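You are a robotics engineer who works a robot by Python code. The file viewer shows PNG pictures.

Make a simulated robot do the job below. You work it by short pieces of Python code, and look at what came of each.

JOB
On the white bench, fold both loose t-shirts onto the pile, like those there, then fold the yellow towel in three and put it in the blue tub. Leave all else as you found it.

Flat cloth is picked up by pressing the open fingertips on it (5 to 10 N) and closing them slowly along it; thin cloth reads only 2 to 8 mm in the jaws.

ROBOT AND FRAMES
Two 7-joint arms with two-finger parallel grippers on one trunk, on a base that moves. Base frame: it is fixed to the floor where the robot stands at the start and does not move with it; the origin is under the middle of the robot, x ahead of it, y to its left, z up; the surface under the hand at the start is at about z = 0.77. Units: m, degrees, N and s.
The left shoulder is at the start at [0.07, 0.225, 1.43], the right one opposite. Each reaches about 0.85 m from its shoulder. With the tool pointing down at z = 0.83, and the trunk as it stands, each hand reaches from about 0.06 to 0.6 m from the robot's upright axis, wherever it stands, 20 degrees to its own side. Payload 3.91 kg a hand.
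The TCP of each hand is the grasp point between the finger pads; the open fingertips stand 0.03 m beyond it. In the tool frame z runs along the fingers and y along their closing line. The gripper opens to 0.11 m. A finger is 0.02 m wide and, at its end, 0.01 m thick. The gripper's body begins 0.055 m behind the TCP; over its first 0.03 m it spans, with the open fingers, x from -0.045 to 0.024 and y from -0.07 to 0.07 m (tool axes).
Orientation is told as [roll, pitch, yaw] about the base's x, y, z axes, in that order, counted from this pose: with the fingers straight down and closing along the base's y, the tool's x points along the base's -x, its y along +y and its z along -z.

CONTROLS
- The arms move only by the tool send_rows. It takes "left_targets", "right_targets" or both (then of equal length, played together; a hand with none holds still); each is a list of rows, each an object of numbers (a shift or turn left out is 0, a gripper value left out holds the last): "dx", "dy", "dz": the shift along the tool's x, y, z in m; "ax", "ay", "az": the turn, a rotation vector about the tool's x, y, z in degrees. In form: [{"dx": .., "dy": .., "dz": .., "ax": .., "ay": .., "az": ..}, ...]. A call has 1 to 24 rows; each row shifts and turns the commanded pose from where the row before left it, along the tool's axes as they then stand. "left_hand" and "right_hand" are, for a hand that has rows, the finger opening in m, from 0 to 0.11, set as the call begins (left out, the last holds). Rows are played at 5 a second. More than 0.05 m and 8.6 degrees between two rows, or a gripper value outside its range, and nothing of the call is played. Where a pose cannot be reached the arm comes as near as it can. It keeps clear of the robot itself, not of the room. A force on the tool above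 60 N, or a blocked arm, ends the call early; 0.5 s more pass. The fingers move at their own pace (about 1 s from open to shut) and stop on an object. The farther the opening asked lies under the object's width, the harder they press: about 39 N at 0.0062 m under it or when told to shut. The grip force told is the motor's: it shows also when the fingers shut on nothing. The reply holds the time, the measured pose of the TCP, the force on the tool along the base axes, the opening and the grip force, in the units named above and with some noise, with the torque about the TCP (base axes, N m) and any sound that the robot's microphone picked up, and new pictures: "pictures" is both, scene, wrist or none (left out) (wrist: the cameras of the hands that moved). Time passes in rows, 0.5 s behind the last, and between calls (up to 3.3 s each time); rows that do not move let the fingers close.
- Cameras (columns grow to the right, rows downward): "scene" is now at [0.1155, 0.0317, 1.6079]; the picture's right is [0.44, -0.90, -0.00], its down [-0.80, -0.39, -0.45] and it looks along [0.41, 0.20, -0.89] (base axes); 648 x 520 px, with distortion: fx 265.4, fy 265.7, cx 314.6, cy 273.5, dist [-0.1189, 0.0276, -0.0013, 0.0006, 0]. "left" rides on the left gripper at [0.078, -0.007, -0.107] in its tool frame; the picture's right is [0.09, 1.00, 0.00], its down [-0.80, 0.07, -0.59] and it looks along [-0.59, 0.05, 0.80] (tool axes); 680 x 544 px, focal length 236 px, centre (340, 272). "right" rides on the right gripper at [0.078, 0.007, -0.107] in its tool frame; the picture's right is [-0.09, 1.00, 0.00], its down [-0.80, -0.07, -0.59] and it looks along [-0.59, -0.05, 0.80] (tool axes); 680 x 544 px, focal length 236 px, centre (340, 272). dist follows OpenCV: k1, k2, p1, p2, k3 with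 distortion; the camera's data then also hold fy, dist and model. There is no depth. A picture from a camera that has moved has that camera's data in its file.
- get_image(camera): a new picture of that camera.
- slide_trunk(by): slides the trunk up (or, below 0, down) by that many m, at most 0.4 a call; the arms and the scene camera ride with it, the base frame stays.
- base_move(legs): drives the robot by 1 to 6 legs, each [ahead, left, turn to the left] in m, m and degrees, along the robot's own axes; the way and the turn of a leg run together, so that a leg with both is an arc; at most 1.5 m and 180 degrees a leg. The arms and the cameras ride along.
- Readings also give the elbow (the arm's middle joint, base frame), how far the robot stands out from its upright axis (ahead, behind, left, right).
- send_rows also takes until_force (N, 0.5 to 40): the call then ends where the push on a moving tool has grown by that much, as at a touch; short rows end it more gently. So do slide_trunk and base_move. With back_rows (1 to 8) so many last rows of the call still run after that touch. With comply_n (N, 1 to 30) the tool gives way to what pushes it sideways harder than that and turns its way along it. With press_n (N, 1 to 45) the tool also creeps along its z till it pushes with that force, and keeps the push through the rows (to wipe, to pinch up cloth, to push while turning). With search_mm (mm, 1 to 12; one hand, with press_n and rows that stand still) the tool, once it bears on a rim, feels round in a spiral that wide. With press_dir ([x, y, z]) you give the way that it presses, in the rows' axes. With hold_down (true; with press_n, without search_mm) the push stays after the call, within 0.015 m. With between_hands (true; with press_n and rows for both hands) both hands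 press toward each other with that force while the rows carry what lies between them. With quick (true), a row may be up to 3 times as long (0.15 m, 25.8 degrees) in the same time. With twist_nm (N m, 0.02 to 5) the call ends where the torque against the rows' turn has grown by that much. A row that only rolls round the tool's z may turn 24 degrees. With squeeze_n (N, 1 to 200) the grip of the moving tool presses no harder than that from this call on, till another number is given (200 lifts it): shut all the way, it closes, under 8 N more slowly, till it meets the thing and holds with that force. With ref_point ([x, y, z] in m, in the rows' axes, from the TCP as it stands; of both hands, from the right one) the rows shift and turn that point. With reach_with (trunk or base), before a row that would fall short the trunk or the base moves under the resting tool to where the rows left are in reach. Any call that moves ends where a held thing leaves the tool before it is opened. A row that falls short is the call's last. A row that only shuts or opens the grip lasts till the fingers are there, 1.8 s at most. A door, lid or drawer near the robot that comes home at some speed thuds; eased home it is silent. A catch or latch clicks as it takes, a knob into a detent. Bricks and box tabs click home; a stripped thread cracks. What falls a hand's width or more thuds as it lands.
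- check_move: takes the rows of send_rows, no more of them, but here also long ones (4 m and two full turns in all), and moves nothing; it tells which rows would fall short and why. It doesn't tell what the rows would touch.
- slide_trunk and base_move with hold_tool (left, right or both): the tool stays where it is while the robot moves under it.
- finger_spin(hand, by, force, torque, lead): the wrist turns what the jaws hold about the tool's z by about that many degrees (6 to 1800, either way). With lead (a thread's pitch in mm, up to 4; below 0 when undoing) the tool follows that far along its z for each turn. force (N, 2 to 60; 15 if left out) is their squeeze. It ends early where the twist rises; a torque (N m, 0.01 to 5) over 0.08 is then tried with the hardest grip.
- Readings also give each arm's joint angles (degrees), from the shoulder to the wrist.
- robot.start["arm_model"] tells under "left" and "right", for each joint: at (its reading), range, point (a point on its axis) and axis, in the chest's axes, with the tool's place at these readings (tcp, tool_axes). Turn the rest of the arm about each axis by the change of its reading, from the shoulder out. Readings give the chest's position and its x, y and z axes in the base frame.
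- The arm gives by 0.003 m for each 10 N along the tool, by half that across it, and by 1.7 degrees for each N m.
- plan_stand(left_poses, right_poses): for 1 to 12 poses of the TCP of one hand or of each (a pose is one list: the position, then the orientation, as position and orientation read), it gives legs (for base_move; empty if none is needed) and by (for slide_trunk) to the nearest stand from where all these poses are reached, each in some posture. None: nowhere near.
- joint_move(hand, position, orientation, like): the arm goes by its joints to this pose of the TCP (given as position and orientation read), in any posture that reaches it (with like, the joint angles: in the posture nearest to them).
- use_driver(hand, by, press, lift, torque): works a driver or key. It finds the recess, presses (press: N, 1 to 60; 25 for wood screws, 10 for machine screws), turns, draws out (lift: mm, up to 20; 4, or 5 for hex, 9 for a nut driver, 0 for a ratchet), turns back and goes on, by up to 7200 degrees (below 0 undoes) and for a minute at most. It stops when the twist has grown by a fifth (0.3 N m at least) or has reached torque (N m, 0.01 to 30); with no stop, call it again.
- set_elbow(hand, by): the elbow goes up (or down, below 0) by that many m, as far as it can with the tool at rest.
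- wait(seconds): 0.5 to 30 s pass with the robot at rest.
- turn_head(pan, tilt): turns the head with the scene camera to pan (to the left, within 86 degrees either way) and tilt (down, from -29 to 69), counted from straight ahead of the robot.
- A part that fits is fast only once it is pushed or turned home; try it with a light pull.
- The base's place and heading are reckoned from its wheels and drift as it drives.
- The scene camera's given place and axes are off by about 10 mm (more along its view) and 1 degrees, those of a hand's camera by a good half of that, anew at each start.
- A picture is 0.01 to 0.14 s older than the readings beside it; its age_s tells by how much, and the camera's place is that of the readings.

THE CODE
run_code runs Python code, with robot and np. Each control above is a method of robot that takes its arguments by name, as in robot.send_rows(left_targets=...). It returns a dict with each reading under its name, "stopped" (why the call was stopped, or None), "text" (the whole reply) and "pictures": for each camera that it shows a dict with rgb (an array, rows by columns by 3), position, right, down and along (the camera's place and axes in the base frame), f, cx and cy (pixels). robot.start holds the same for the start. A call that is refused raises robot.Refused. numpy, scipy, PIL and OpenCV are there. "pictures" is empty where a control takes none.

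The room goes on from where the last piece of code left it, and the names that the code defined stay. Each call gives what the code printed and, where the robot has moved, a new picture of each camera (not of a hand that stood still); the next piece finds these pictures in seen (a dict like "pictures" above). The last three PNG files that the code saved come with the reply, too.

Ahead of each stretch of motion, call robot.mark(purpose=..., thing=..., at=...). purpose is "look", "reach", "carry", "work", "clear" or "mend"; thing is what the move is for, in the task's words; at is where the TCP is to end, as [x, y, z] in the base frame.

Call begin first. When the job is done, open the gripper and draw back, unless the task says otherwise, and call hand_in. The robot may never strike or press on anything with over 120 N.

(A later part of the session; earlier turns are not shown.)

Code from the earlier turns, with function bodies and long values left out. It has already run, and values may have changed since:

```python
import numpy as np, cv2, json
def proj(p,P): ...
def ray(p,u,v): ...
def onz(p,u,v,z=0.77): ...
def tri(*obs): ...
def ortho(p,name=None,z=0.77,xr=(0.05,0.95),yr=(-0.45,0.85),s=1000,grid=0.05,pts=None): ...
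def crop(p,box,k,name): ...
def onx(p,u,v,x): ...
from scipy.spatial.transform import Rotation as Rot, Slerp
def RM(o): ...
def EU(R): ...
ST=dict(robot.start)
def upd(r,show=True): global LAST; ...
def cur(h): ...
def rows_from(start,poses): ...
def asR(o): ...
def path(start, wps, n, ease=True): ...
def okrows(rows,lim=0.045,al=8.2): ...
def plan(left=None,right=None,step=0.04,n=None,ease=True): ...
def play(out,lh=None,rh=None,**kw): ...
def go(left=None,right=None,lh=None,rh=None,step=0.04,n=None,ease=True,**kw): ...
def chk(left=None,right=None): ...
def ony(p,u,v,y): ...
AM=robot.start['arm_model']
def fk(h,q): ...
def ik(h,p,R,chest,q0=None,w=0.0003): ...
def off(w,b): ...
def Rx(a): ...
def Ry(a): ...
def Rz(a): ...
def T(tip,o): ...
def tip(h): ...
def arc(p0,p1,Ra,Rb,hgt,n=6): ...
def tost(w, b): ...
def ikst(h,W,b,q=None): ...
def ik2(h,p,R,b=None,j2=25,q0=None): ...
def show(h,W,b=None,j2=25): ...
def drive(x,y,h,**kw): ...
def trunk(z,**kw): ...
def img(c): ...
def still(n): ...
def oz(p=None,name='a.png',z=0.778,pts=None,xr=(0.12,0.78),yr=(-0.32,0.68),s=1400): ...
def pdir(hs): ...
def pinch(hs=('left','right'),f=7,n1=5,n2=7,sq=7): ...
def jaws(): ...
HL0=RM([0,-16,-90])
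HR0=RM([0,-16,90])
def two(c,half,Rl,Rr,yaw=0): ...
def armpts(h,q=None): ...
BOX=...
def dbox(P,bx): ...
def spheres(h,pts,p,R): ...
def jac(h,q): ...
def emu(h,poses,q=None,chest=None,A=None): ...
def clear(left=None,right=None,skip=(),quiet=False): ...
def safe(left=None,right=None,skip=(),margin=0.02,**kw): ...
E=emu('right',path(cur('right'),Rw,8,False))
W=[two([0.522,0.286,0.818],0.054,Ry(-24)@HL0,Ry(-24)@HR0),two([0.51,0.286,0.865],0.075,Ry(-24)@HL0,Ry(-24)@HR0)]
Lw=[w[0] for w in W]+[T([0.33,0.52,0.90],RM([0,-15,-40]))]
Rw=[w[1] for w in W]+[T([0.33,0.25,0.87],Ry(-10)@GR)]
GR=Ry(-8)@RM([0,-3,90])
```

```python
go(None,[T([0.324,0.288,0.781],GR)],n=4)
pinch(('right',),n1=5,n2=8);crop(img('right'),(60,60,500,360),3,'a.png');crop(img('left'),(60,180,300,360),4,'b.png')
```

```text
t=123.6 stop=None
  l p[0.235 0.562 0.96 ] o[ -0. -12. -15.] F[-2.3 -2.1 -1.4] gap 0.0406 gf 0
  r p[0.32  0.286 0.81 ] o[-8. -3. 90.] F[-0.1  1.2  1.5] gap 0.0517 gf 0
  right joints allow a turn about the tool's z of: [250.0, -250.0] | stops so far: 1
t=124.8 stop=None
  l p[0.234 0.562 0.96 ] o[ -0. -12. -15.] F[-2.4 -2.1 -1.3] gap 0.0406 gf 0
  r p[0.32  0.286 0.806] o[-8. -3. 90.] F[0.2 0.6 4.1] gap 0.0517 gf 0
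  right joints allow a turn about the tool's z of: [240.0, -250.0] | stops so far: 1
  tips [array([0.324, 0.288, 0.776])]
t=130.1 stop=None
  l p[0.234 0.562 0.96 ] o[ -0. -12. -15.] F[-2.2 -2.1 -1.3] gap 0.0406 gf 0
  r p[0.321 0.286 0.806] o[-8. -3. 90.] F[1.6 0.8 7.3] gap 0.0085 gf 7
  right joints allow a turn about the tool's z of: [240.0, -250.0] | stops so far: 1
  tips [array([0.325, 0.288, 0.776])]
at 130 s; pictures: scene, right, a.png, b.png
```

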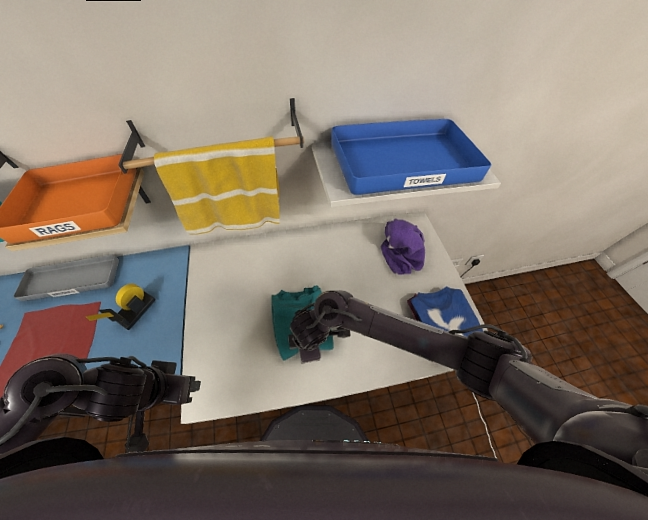

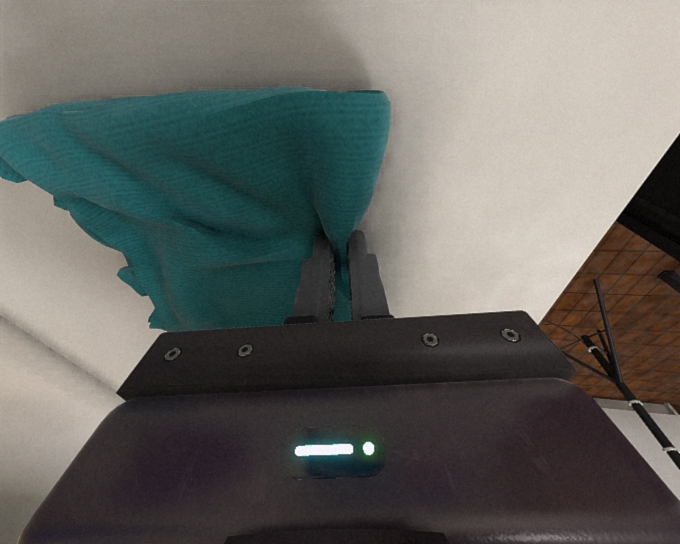

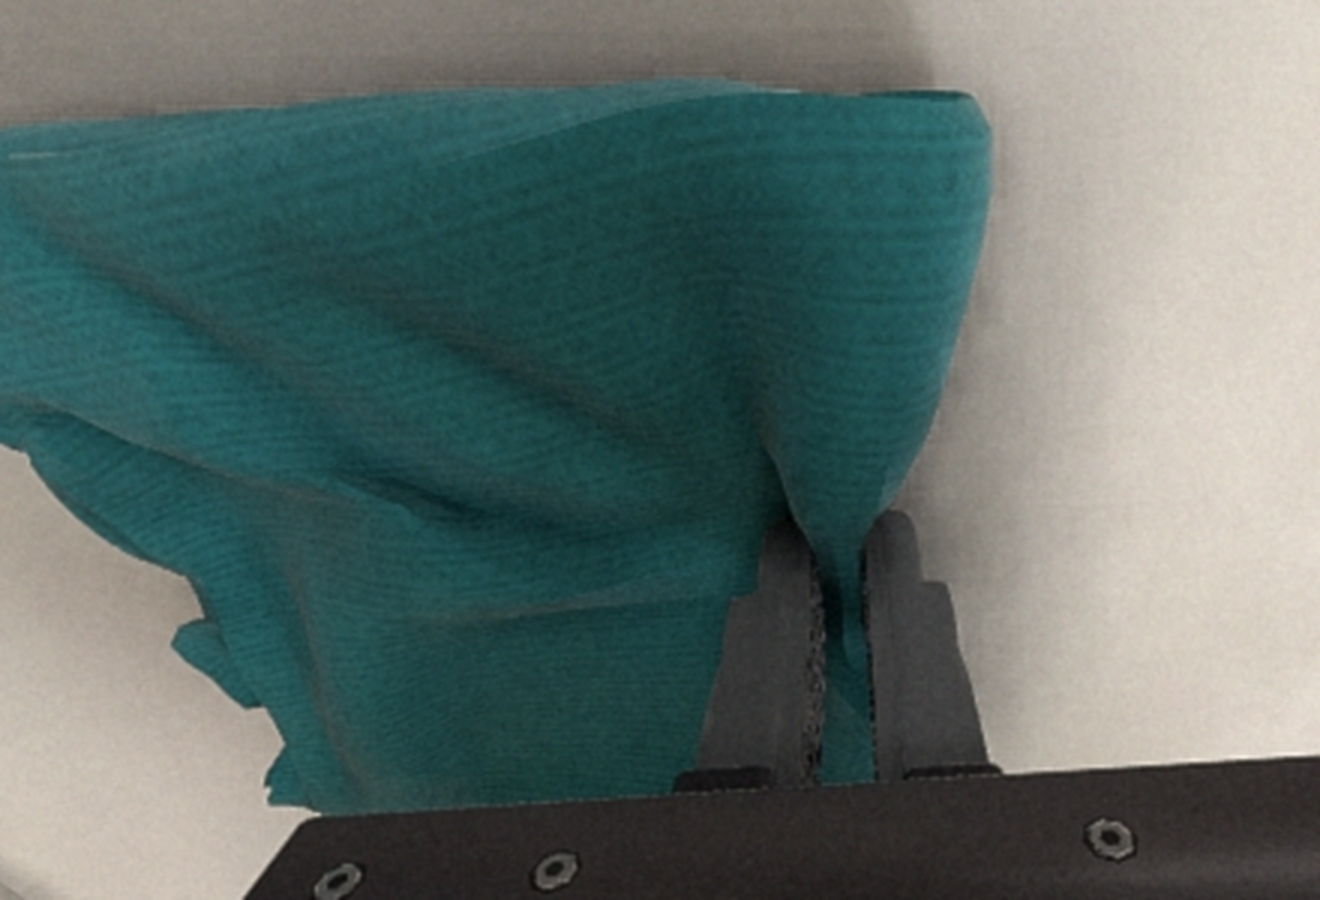

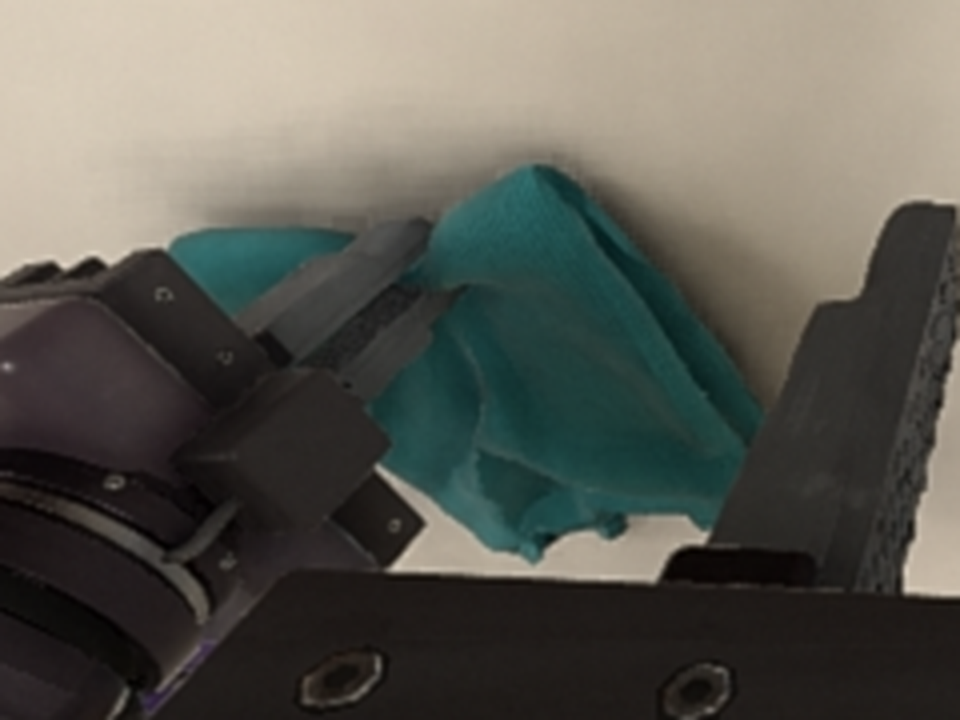

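```python
robot.mark(purpose='carry',thing='teal t-shirt',at=[0.21,-0.135,0.86])
V90=RM([0,0,90])
safe(None,[T([0.335,0.288,0.84],Ry(-22)@V90),T([0.365,0.288,0.93],Ry(-18)@V90),T([0.385,0.288,1.02],V90)],rh=0.0,squeeze_n=30,step=0.03)
print(ST['right_joint angles'])
crop(img('left'),(0,150,340,400),3,'b.png')
```

```text
clear right {} q end [  11.  -23.  -21.   98.  -33. -115.  -46.]
t=134.0 stop=None
  l p[0.235 0.562 0.959] o[ -0. -12. -15.] F[-0.8 -1.9  0. ] gap 0.0406 gf 0
  r p[0.385 0.288 1.048] o[ 0.  0. 90.] F[ 0.   0.3 -1.7] gap 0.0051 gf 36
  right joints allow a turn about the tool's z of: [100.0, -260.0] | stops so far: 1
[96.7, 5.5, -106.1, 91.7, -74.3, 6.1, 74.7]
at 134 s; pictures: scene, right, b.png
```

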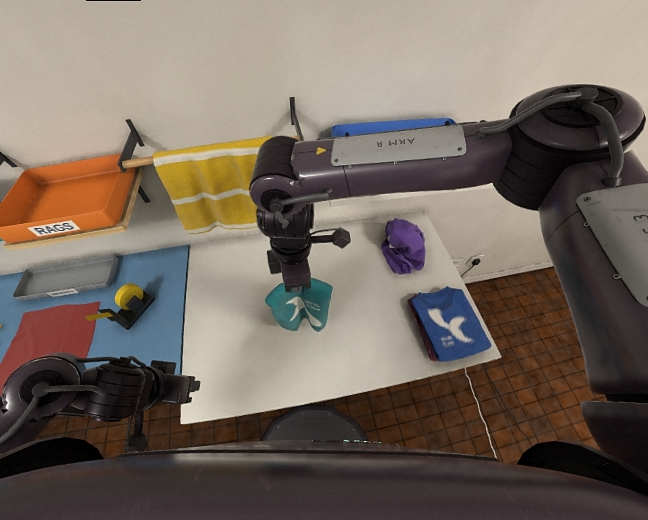

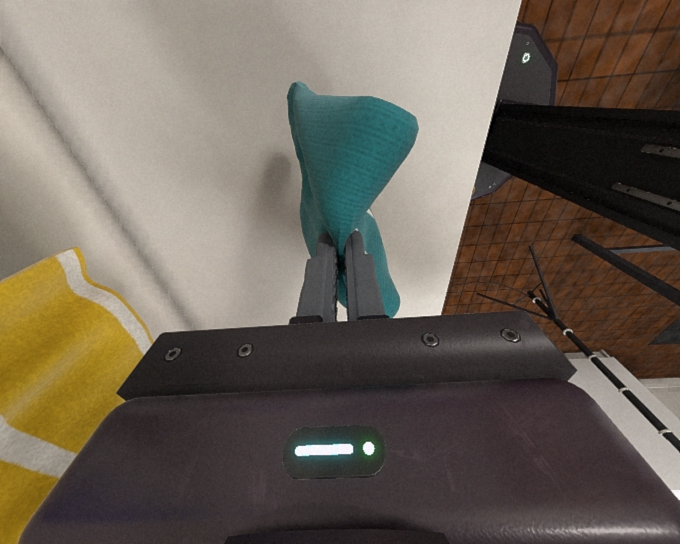

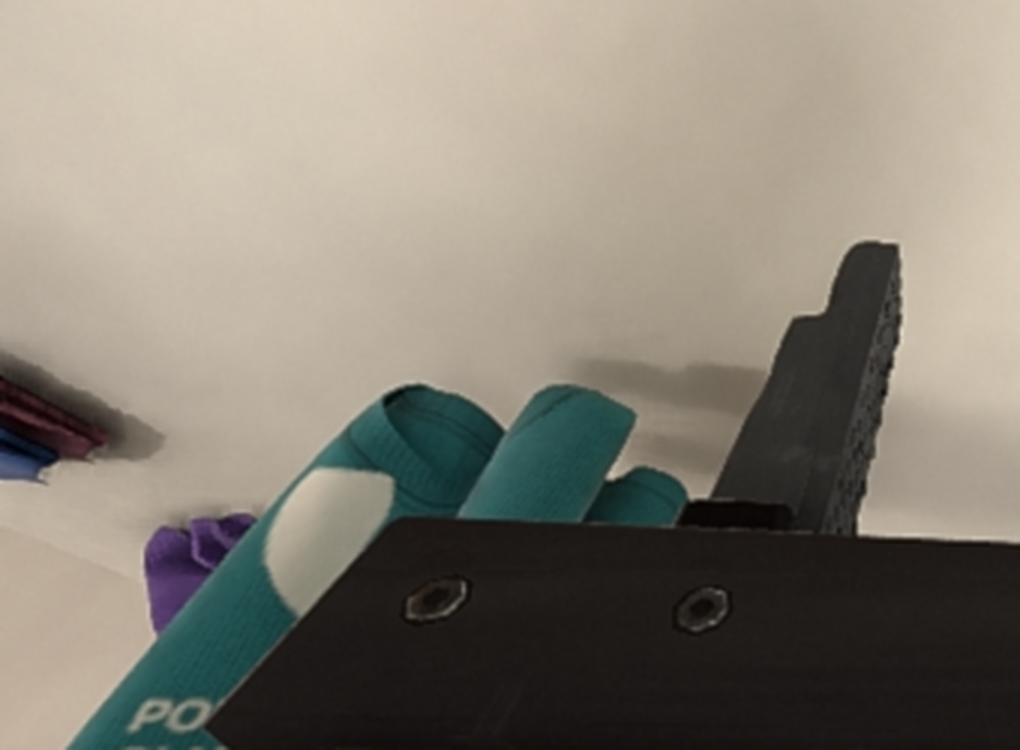

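```python
crop(img('scene'),(250,255,350,345),10,'a.png')
print(armpts('right'),ST['chest position'],ST['trunk travel left (down, up)'])
Rw=[T([0.36,0.2,1.04],RM([0,0,45])),T([0.34,0.1,1.05],RM([0,0,0])),T([0.34,0.05,1.05],RM([0,0,-45])),T([0.34,0.0,1.05],RM([0,0,-90]))]
chk(None,Rw)
```

```text
[[-0.003  0.171  1.358]
 [-0.017  0.102  1.359]
 [ 0.069  0.076  1.369]
 [ 0.274  0.033  1.388]
 [ 0.375  0.289  1.313]
 [ 0.383  0.287  1.239]
 [ 0.383  0.287  1.184]] [-0.0376, 0.3371, 1.3582] [-0.856, 0.084]
right hand would fall short: row 3, 4 (row 3: joint 5, 7 at its end (1 is at the shoulder); short by 0.016 m and 16.0 degrees; another posture of the arm reaches the last pose; with reach_with the robot looks for a place from which the rows are in reach)
at 135 s; pictures: scene, a.png
```

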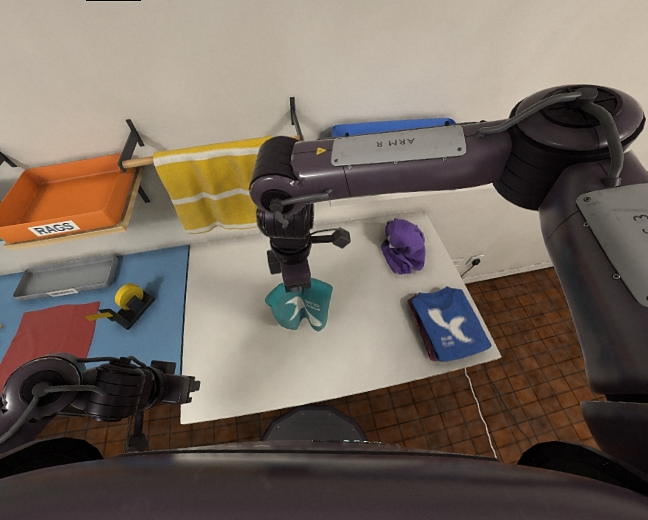

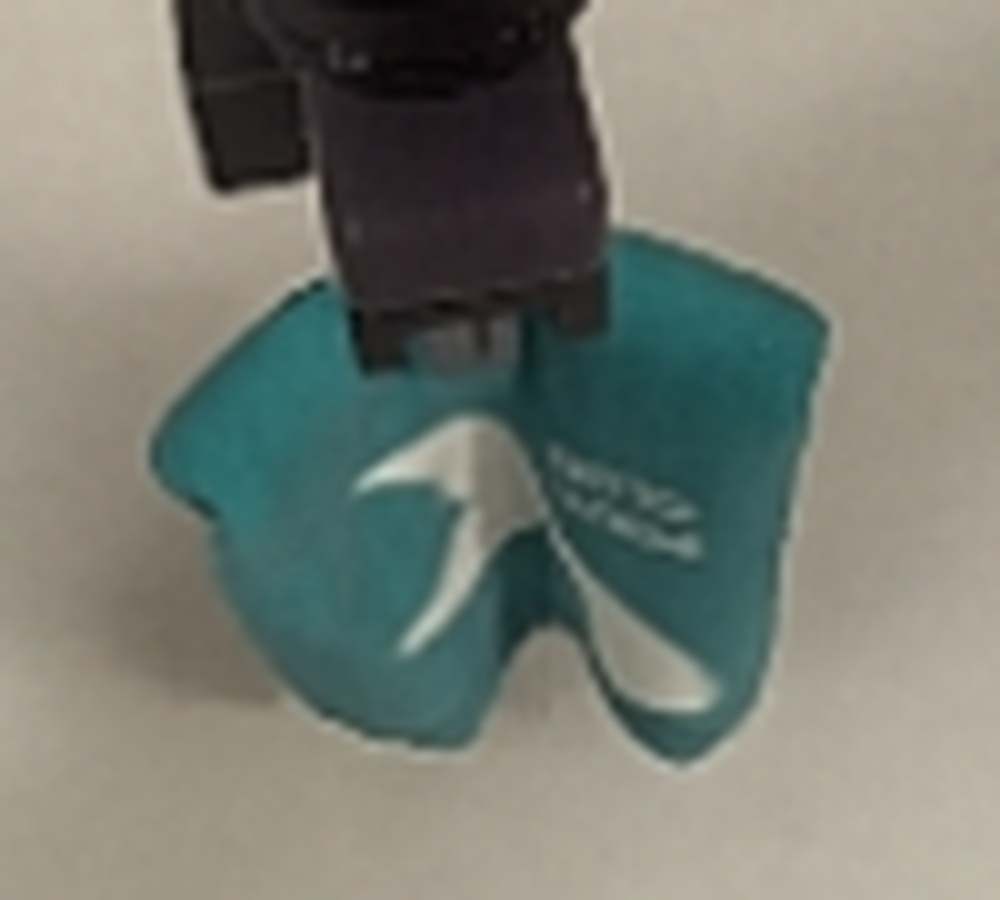

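```python
def selfmotion(h,q,sign=-1,n=150):
    q=np.array(q,float);p0,R0_,_=fk(h,q);lo,hi=np.array(AM[h]['range']).T;prev=None;out=[]
    for i in range(n):
        a,B,J,pts=jac(h,q);v=np.linalg.svd(J)[2][-1]
        if prev is None:
            if (fk(h,q+v)[2][3][2]-pts[3][2])*sign<0:v=-v
        elif v@prev<0:v=-v
        prev=v;q=q+3*v
        for it in range(3):
            a,B,J,pts=jac(h,q);e=np.r_[p0-a,0.3*Rot.from_matrix(R0_@B.T).as_rotvec()];q=q+np.degrees(np.linalg.pinv(J)@e)
        if (q<lo).any() or (q>hi).any() or (h and q[1]<0):break
        out.append((q.copy(),pts[3][2]))
    return out
ch=np.array(ST['chest position'])+[0,0,0.08]
for tilt in(10,20,30):
    P=path(cur('right'),[T([0.39,0.16,1.0],Ry(-tilt)@V90)],20,False)
    q=emu('right',P,chest=ch)[-1][0];o=selfmotion('right',q)
    print(tilt,q.round(0),[(a.round(0),round(b+ch[2],2)) for a,b in o[-1:]])
```

```text
10 [  91.   25. -120.  101.  -56.  -14.   62.] [(array([ 54.,  30., -71.,  96., -83., -38.,  44.]), np.float64(1.28))]
20 [  91.   28. -124.  108.  -49.  -27.   63.] [(array([ 21.,  23., -36., 103., -84., -67.,  21.]), np.float64(1.18))]
30 [  91.   29. -129.  113.  -39.  -41.   61.] [(array([ -13.,    0.,  -27.,  114.,   36.,  -69., -114.]), np.float64(1.14))]
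at 135 s; pictures: none, as the robot has not moved
```

```python
Vm=RM([0,0,-90])
Rw1=[T([0.39,0.28,1.015],RM([0,0,150])),T([0.42,0.27,1.01],RM([0,0,210])),T([0.47,0.26,0.995],Vm)]
Rw2=[T([0.465,0.26,0.955],Ry(-8)@Vm),T([0.39,0.26,0.885],Ry(-25)@Vm),T([0.31,0.26,0.83],Ry(-38)@Vm),T([0.255,0.26,0.805],Ry(-45)@Vm)]
chk(None,Rw1+Rw2);clear(None,Rw1+Rw2)
```

```text
every row is in reach
 clear right {'shelf': (0.006, 'body', 20), 'bench': (0.047, 'body', 29)} q end [  65.  -10. -147.   99.  -56.  -76.  -70.]
at 135 s; pictures: scene
```

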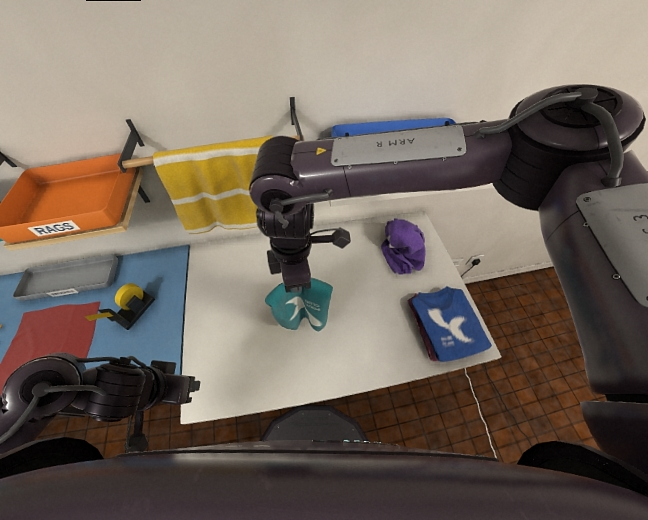

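```python
robot.mark(purpose='work',thing='teal t-shirt',at=[0.235,0.30,0.826])
Rw1=[T([0.39,0.295,1.02],RM([0,0,150])),T([0.42,0.305,1.015],RM([0,0,210])),T([0.455,0.31,1.0],Vm)]
Rw2=[T([0.455,0.31,0.96],Ry(-8)@Vm),T([0.385,0.305,0.89],Ry(-25)@Vm),T([0.31,0.30,0.835],Ry(-36)@Vm),T([0.27,0.30,0.812],Ry(-42)@Vm)]
safe(None,Rw1)
print(ST['right_joint angles'])
crop(img('scene'),(230,230,350,345),8,'a.png')
```

```text
clear right {'shelf': (0.055, 'body', 26)} q end [ 114.  -16. -139.   76.  -38.   34.  -93.]
t=142.5 stop=None
  l p[0.235 0.562 0.959] o[ -0. -12. -15.] F[ 0.2 -1.8 -0.4] gap 0.0406 gf 0
  r p[0.455 0.31  1.029] o[ -0.  -0. -90.] F[0.3 0.1 0.1] gap 0.0042 gf 32
  right joints allow a turn about the tool's z of: [290.0, -80.0] | stops so far: 1
[104.6, -10.5, -125.7, 72.3, -57.0, 24.8, -105.9]
at 143 s; pictures: scene, right, a.png
```

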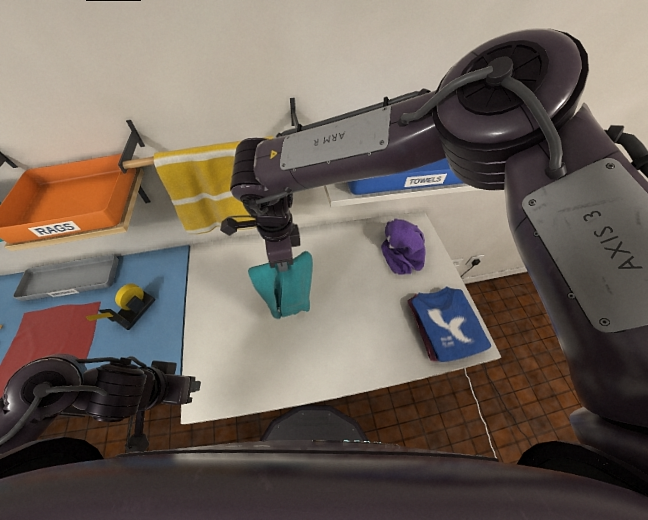

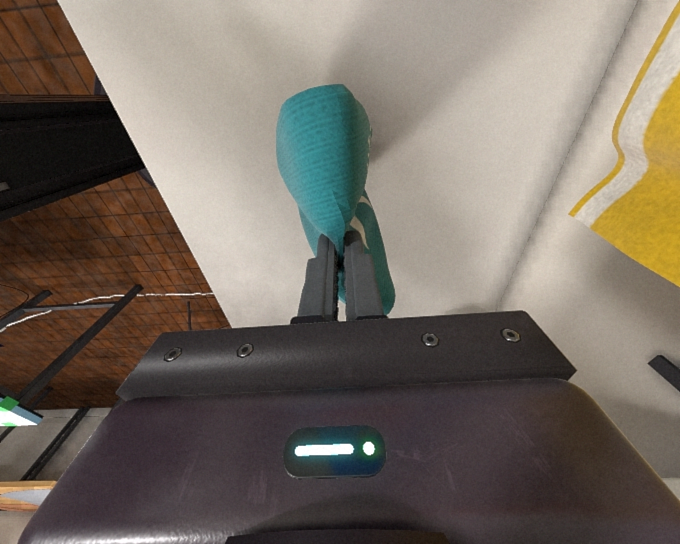

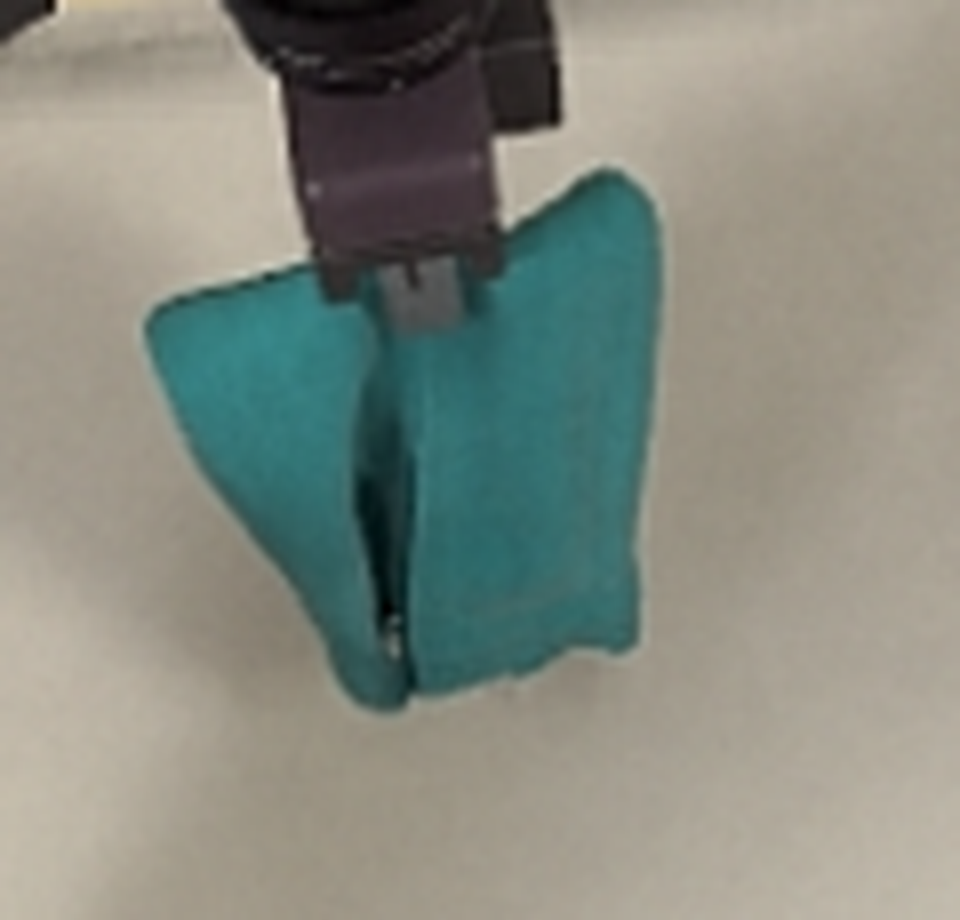

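```python
safe(None,Rw2,step=0.025)
print(ST['right_joint angles'])
oz(None,'c.png',xr=(0.15,0.72),yr=(0.05,0.6),s=1800)
```

```text
clear right {'bench': (0.054, 'body', 29)} q end [  68.  -18. -146.   95.  -61.  -65.  -65.]
t=147.8 stop=None
  l p[0.235 0.562 0.959] o[ -0. -12. -15.] F[-0.5 -1.8  0.5] gap 0.0406 gf 0
  r p[0.25  0.3   0.834] o[ 42.   0. -90.] F[-0.3  0.4  0.6] gap 0.0040 gf 31
  right joints allow a turn about the tool's z of: [360.0, -100.0] | stops so far: 1
[64.2, -7.4, -139.2, 96.7, -50.2, -72.4, -85.3]
at 148 s; pictures: scene, right, c.png
```

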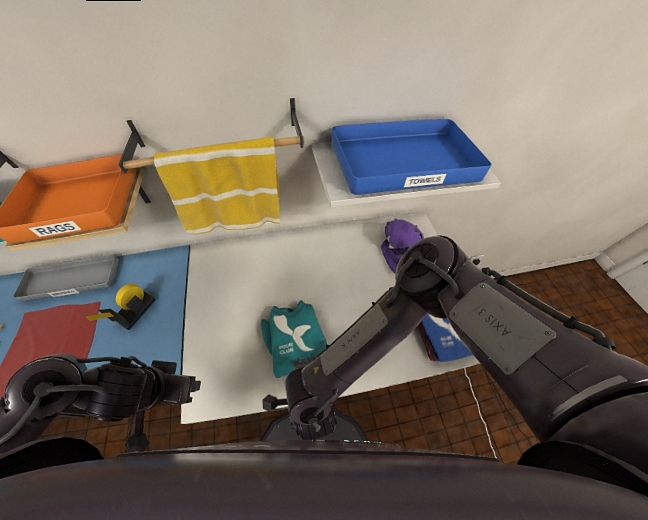

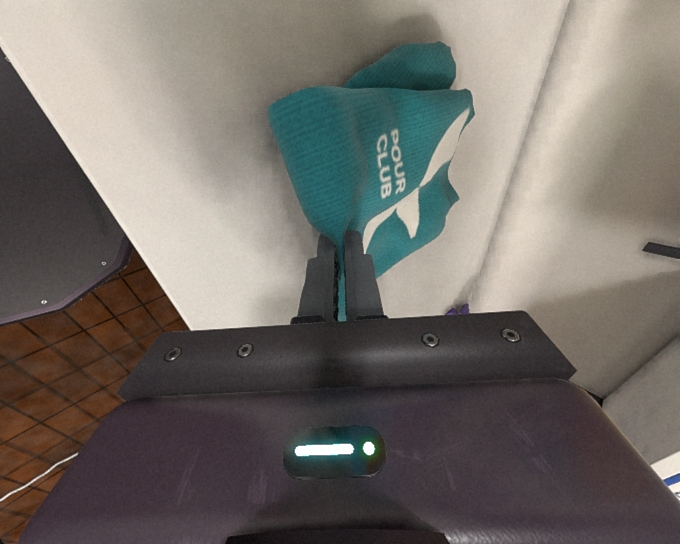

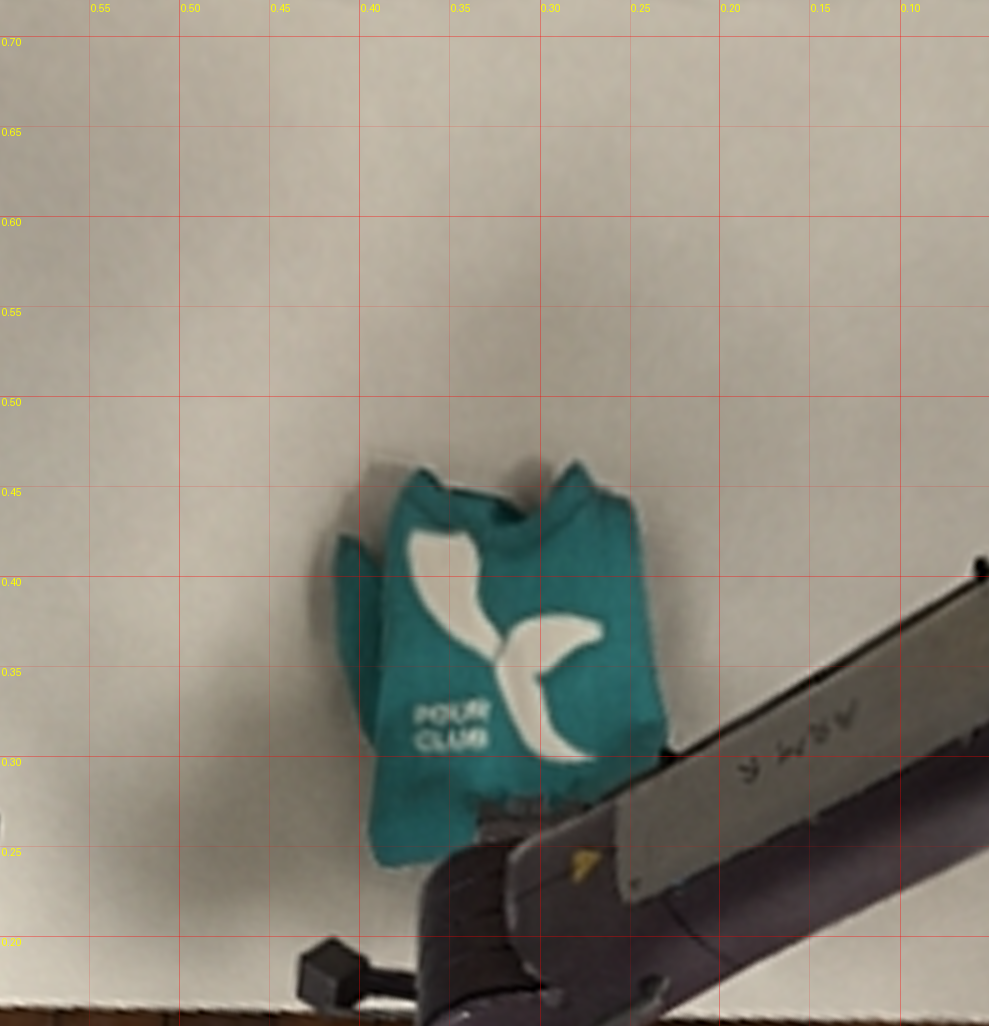

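```python
robot.mark(purpose='clear',thing='teal t-shirt',at=[0.2,0.15,0.9])
safe(None,[T([0.262,0.30,0.795],Ry(-42)@Vm)],n=3)
go(None,[T([0.255,0.30,0.797],Ry(-42)@Vm)],rh=0.03,n=4)
Lw=[T([0.27,0.46,0.86],RM([0,-25,-60]))]
Rw=[T([0.215,0.30,0.808],Ry(-38)@Vm),T([0.20,0.22,0.86],Ry(-20)@RM([0,0,-120])),T([0.24,0.12,0.90],RM([0,5,-170]))]
safe(Lw,Rw,rh=0.04)
print(ST['right_joint angles'])
oz(None,'c.png',xr=(0.15,0.55),yr=(0.12,0.52),s=2500)
```

```text
clear right {'bench': (0.04, 'body', 29)} q end [  62.   -9. -142.   94.  -48.  -72.  -85.]
t=148.9 stop=None
  l p[0.235 0.562 0.959] o[ -0. -12. -15.] F[-0.7 -1.8  0.6] gap 0.0406 gf 0
  r p[0.242 0.3   0.818] o[ 42.   0. -90.] F[1.2 0.1 1.6] gap 0.0040 gf 31
  right joints allow a turn about the tool's z of: [360.0, -100.0] | stops so far: 1
t=149.9 stop=None
  l p[0.235 0.562 0.959] o[ -0. -12. -15.] F[-0.5 -1.8  0.6] gap 0.0406 gf 0
  r p[0.234 0.3   0.819] o[ 42.  -0. -90.] F[ 1.3  0.3 -0.2] gap 0.0300 gf 0
  right joints allow a turn about the tool's z of: [360.0, -100.0] | stops so far: 1
 clear left {} q end [-39.  44.  -5. 125. -41. -38.  29.]
 clear right {} q end [  66.   50. -101.  122.  -68.  -32.  -45.]
t=154.2 stop=None
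  l p[0.264 0.472 0.887] o[  0. -25. -60.] F[-1.4 -0.4 -1.7] gap 0.0406 gf 0
  r p[0.237 0.12  0.929] o[  -0.    5. -170.] F[ 1.1  0.9 -0.3] gap 0.0400 gf 0
  left joints allow a turn about the tool's z of: [220.0, -170.0] | right joints allow a turn about the tool's z of: [220.0, -130.0] | stops so far: 1
[63.4, 50.4, -98.6, 122.1, -68.9, -33.1, -45.3]
at 154 s; pictures: scene, right, left, c.png
```

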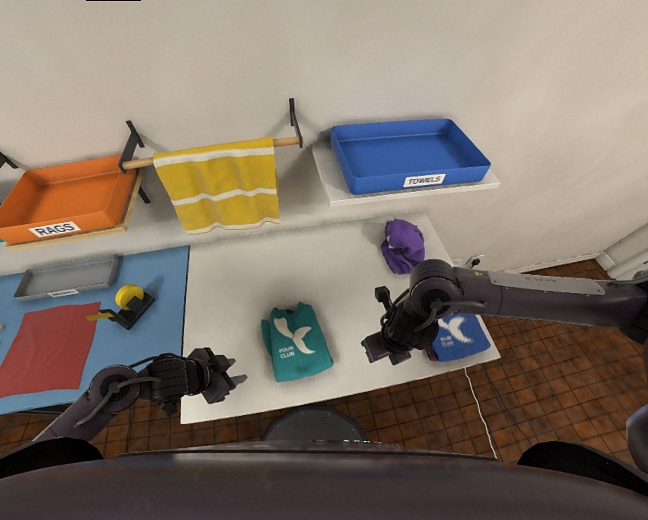

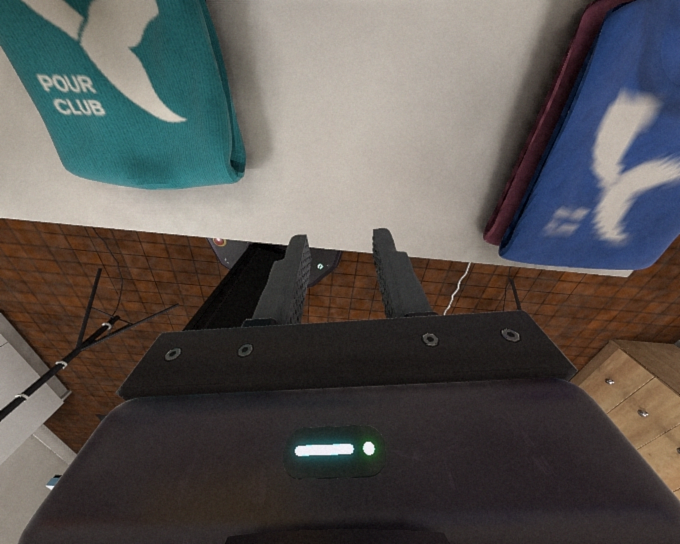

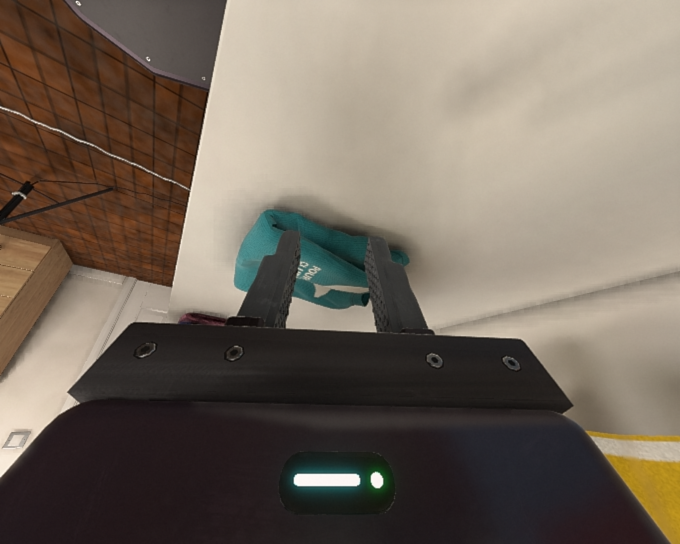

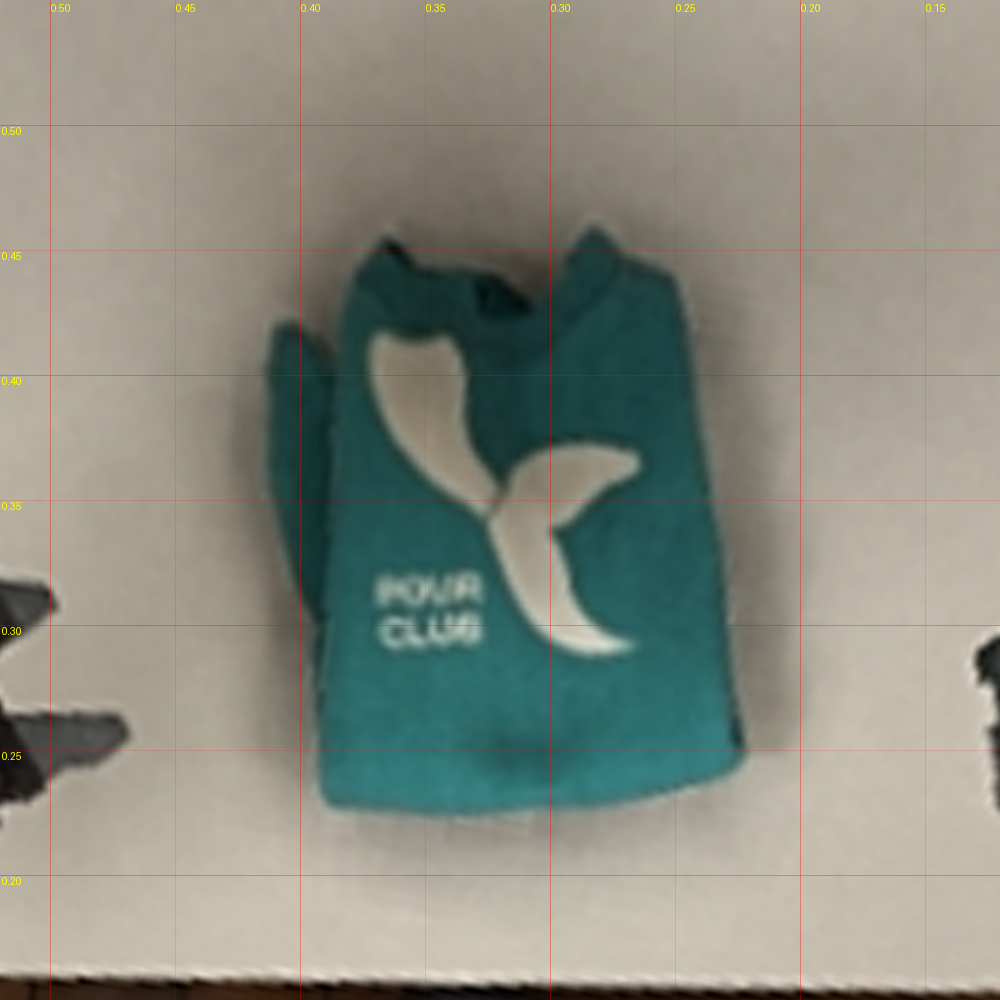

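```python
robot.mark(purpose='mend',thing='teal t-shirt',at=[0.43,0.38,0.83])
safe([T([0.42,0.36,0.86],RM([0,-35,-100]))],None)
pl=img('left');crop(pl,(100,40,500,330),3.5,'a.png')
oz(pl,'b.png',z=0.79,xr=(0.15,0.55),yr=(0.12,0.52),s=2500)
```

```text
clear left {} q end [ 19.  32. -26.  80. -76. -19.   8.]
t=156.1 stop=None
  l p[0.423 0.377 0.885] o[  -0.  -35. -100.] F[-3.3 -2.9  0.7] gap 0.0406 gf 0
  r p[0.237 0.119 0.929] o[  -0.    5. -170.] F[1.5 0.7 0.2] gap 0.0400 gf 0
  left joints allow a turn about the tool's z of: [200.0, -170.0] | stops so far: 1
at 156 s; pictures: scene, left, a.png, b.png
```

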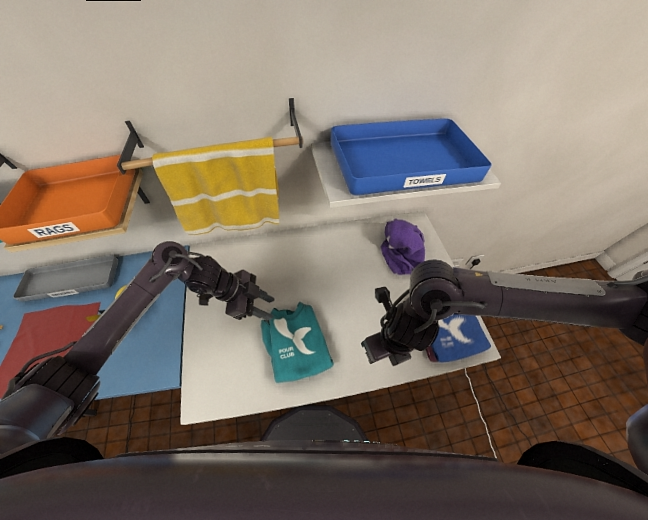

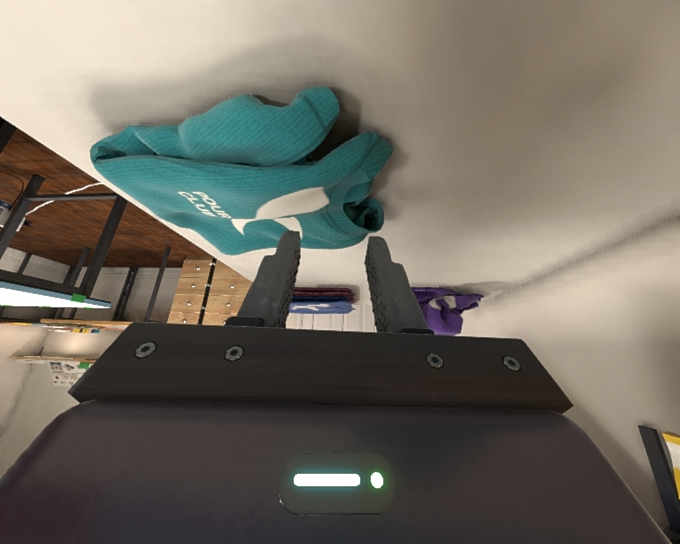

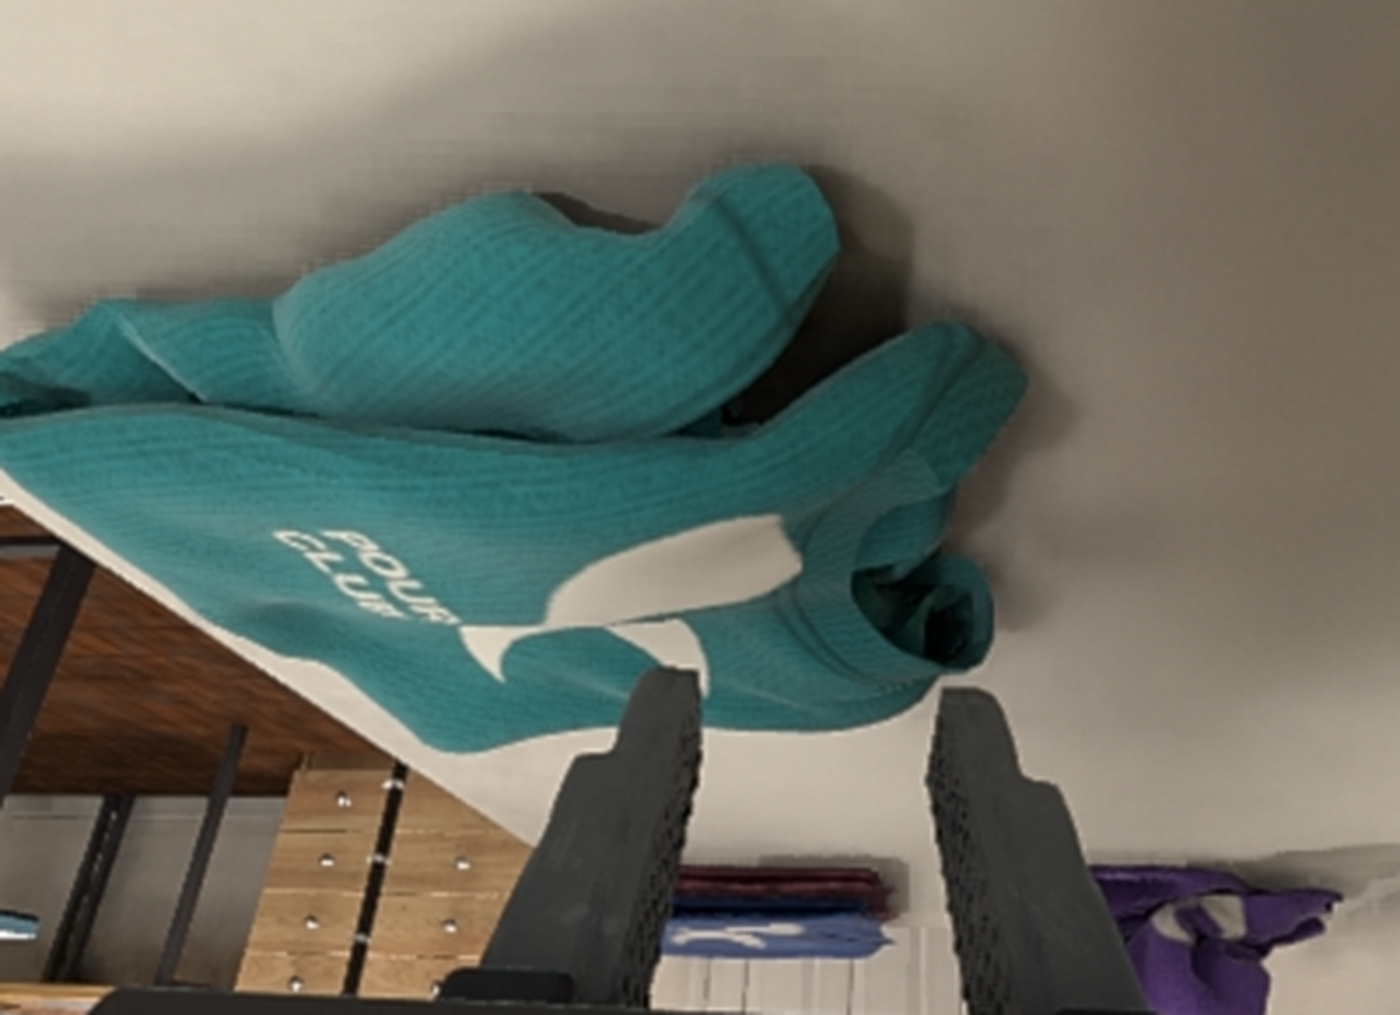

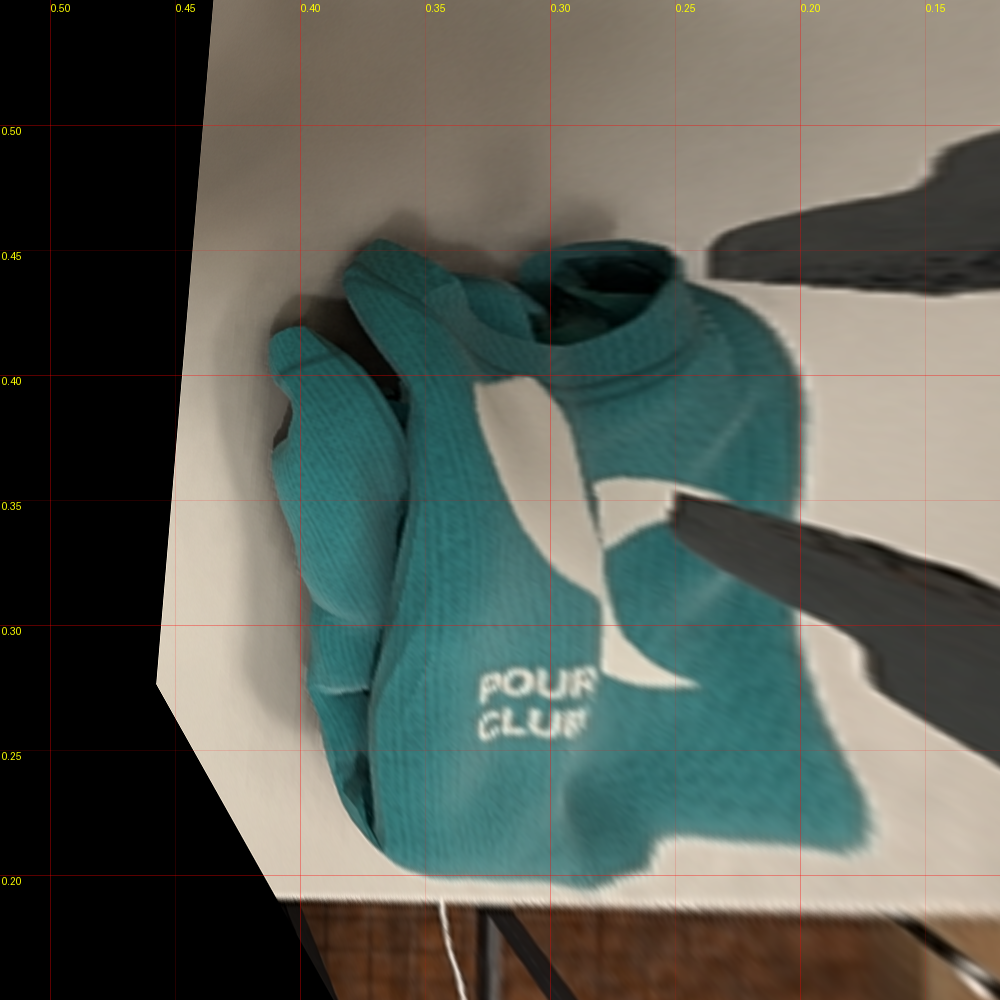

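```python
pr=img('right');ps=img('scene')
for u,v in[(99,269),(177,305),(45,345),(68,395),(608,340),(515,300)]:print(onz(pr,u,v,0))
print('corners',tri((pr,243,172),(ps,333.5,364)),tri((pr,68,168),(ps,276.5,380.5),(pl,95,153)))
oz(pr,'b.png',z=0.795,xr=(0.15,0.55),yr=(0.12,0.52),s=2500)
```

```text
[-0.436  1.342  0.   ]
[-0.646  0.998  0.   ]
[-1.082  1.97   0.   ]
[-1.672  2.119  0.   ]
[-0.668 -1.607  0.   ]
[-0.424 -0.896  0.   ]
corners (array([0.251, 0.224, 0.771]), [0.0055, 0.0055]) (array([0.239, 0.386, 0.797]), [0.0105, 0.0098, 0.0026])
at 156 s; pictures: b.png
```

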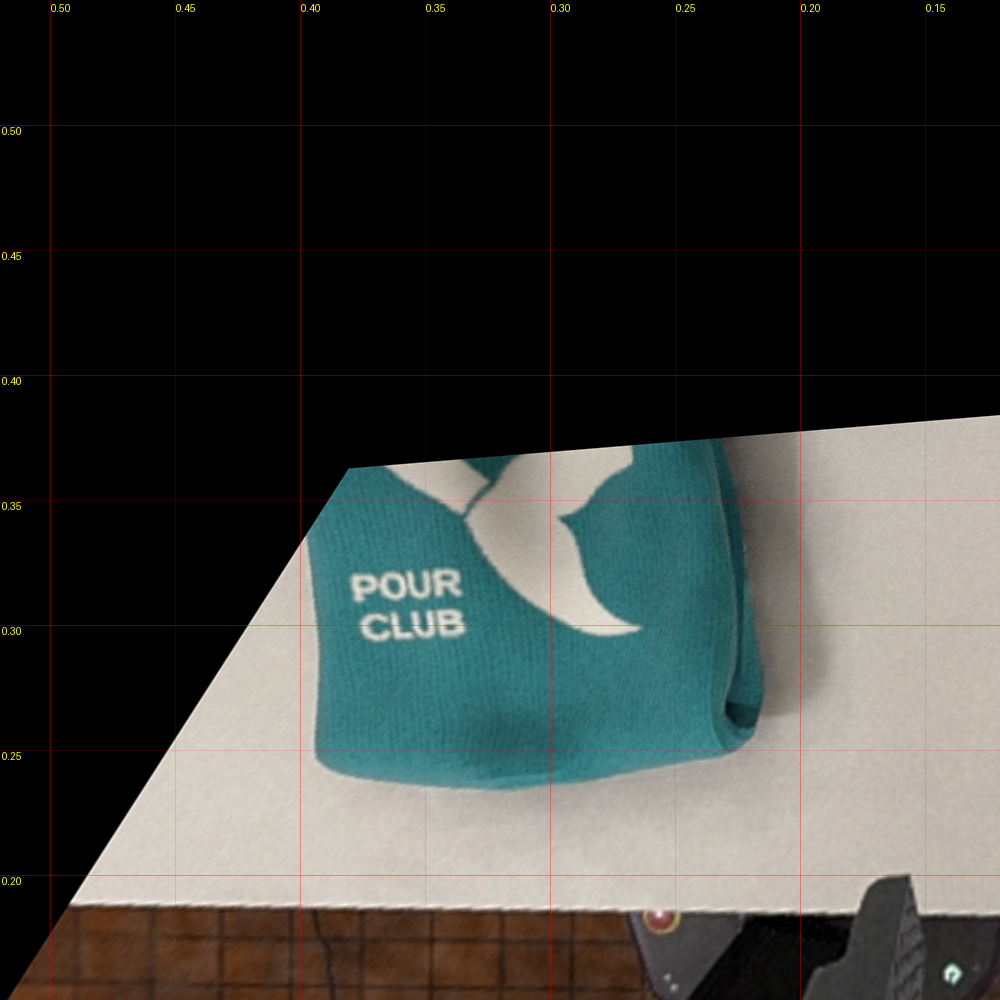

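```python
print('cable',onz(pr,468,265,0),onz(pr,445,312,0),onz(ps,465,368,0),onz(ps,490,445,0))
robot.mark(purpose='reach',thing='teal t-shirt',at=[0.255,0.305,0.805])
drive(-0.16,0.31,0)
PL=Ry(-12)@RM([0,-10,-90]);PR=Ry(-12)@RM([0,-10,90])
print(tip('left'),tip('right'),ST['right_joint angles'])
Lw=[T([0.255,0.37,0.845],Rz(4)@PL)];Rw=[T([0.22,0.19,0.88],RM([0,-5,145])),T([0.264,0.245,0.845],Rz(4)@PR)]
safe(Lw,Rw,lh=0.052,rh=0.052)
print(ST['left_joint angles'],ST['right_joint angles'],ST['left_elbow'],ST['right_elbow'])
oz(img('left'),'a.png',z=0.79,xr=(0.15,0.5),yr=(0.12,0.52),s=2500);oz(img('right'),'b.png',z=0.79,xr=(0.15,0.5),yr=(0.12,0.52),s=2500)
```

```text
cable [-0.232 -0.558  0.   ] [-0.546 -0.542  0.   ] [ 0.207 -0.615  0.   ] [-0.199 -0.57   0.   ]
t=157.9 stop=None
  l p[0.291 0.44  0.885] o[ -0. -35. -89.] F[-2.4 -2.7 -0.1] gap 0.0406 gf 0
  r p[0.157 0.152 0.929] o[  -0.    5. -159.] F[-0.3  1.2  0.8] gap 0.0400 gf 0
  stops so far: 1
  base [-0.1596, 0.3066, -0.7] chest [-0.1532, 0.3107, 1.3611]
[0.291 0.423 0.86 ] [0.16  0.153 0.899] [63.3, 50.5, -98.6, 122.2, -68.9, -33.3, -45.3]
 clear left {} q end [ 17.  29. -46.  99. -61. -57.  23.]
 clear right {} q end [ 48.  36. -84.  97. -54. -36.  37.]
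t=161.7 stop=None
  l p[0.248 0.374 0.874] o[ 12. -10. -88.] F[-2.  -1.4 -2.1] gap 0.0515 gf 0
  r p[0.258 0.239 0.874] o[-12. -10.  96.] F[-0.3 -0.5 -0.1] gap 0.0520 gf 0
  left joints allow a turn about the tool's z of: [260.0, -260.0] | right joints allow a turn about the tool's z of: [270.0, -240.0] | stops so far: 1
[17.2, 28.5, -46.1, 99.1, -61.9, -57.1, 24.2] [50.1, 36.1, -86.0, 97.9, -53.8, -35.5, 38.9] [0.011, 0.665, 1.107] [0.105, -0.078, 1.199]
at 162 s; pictures: scene, right, left, a.png, b.png
```

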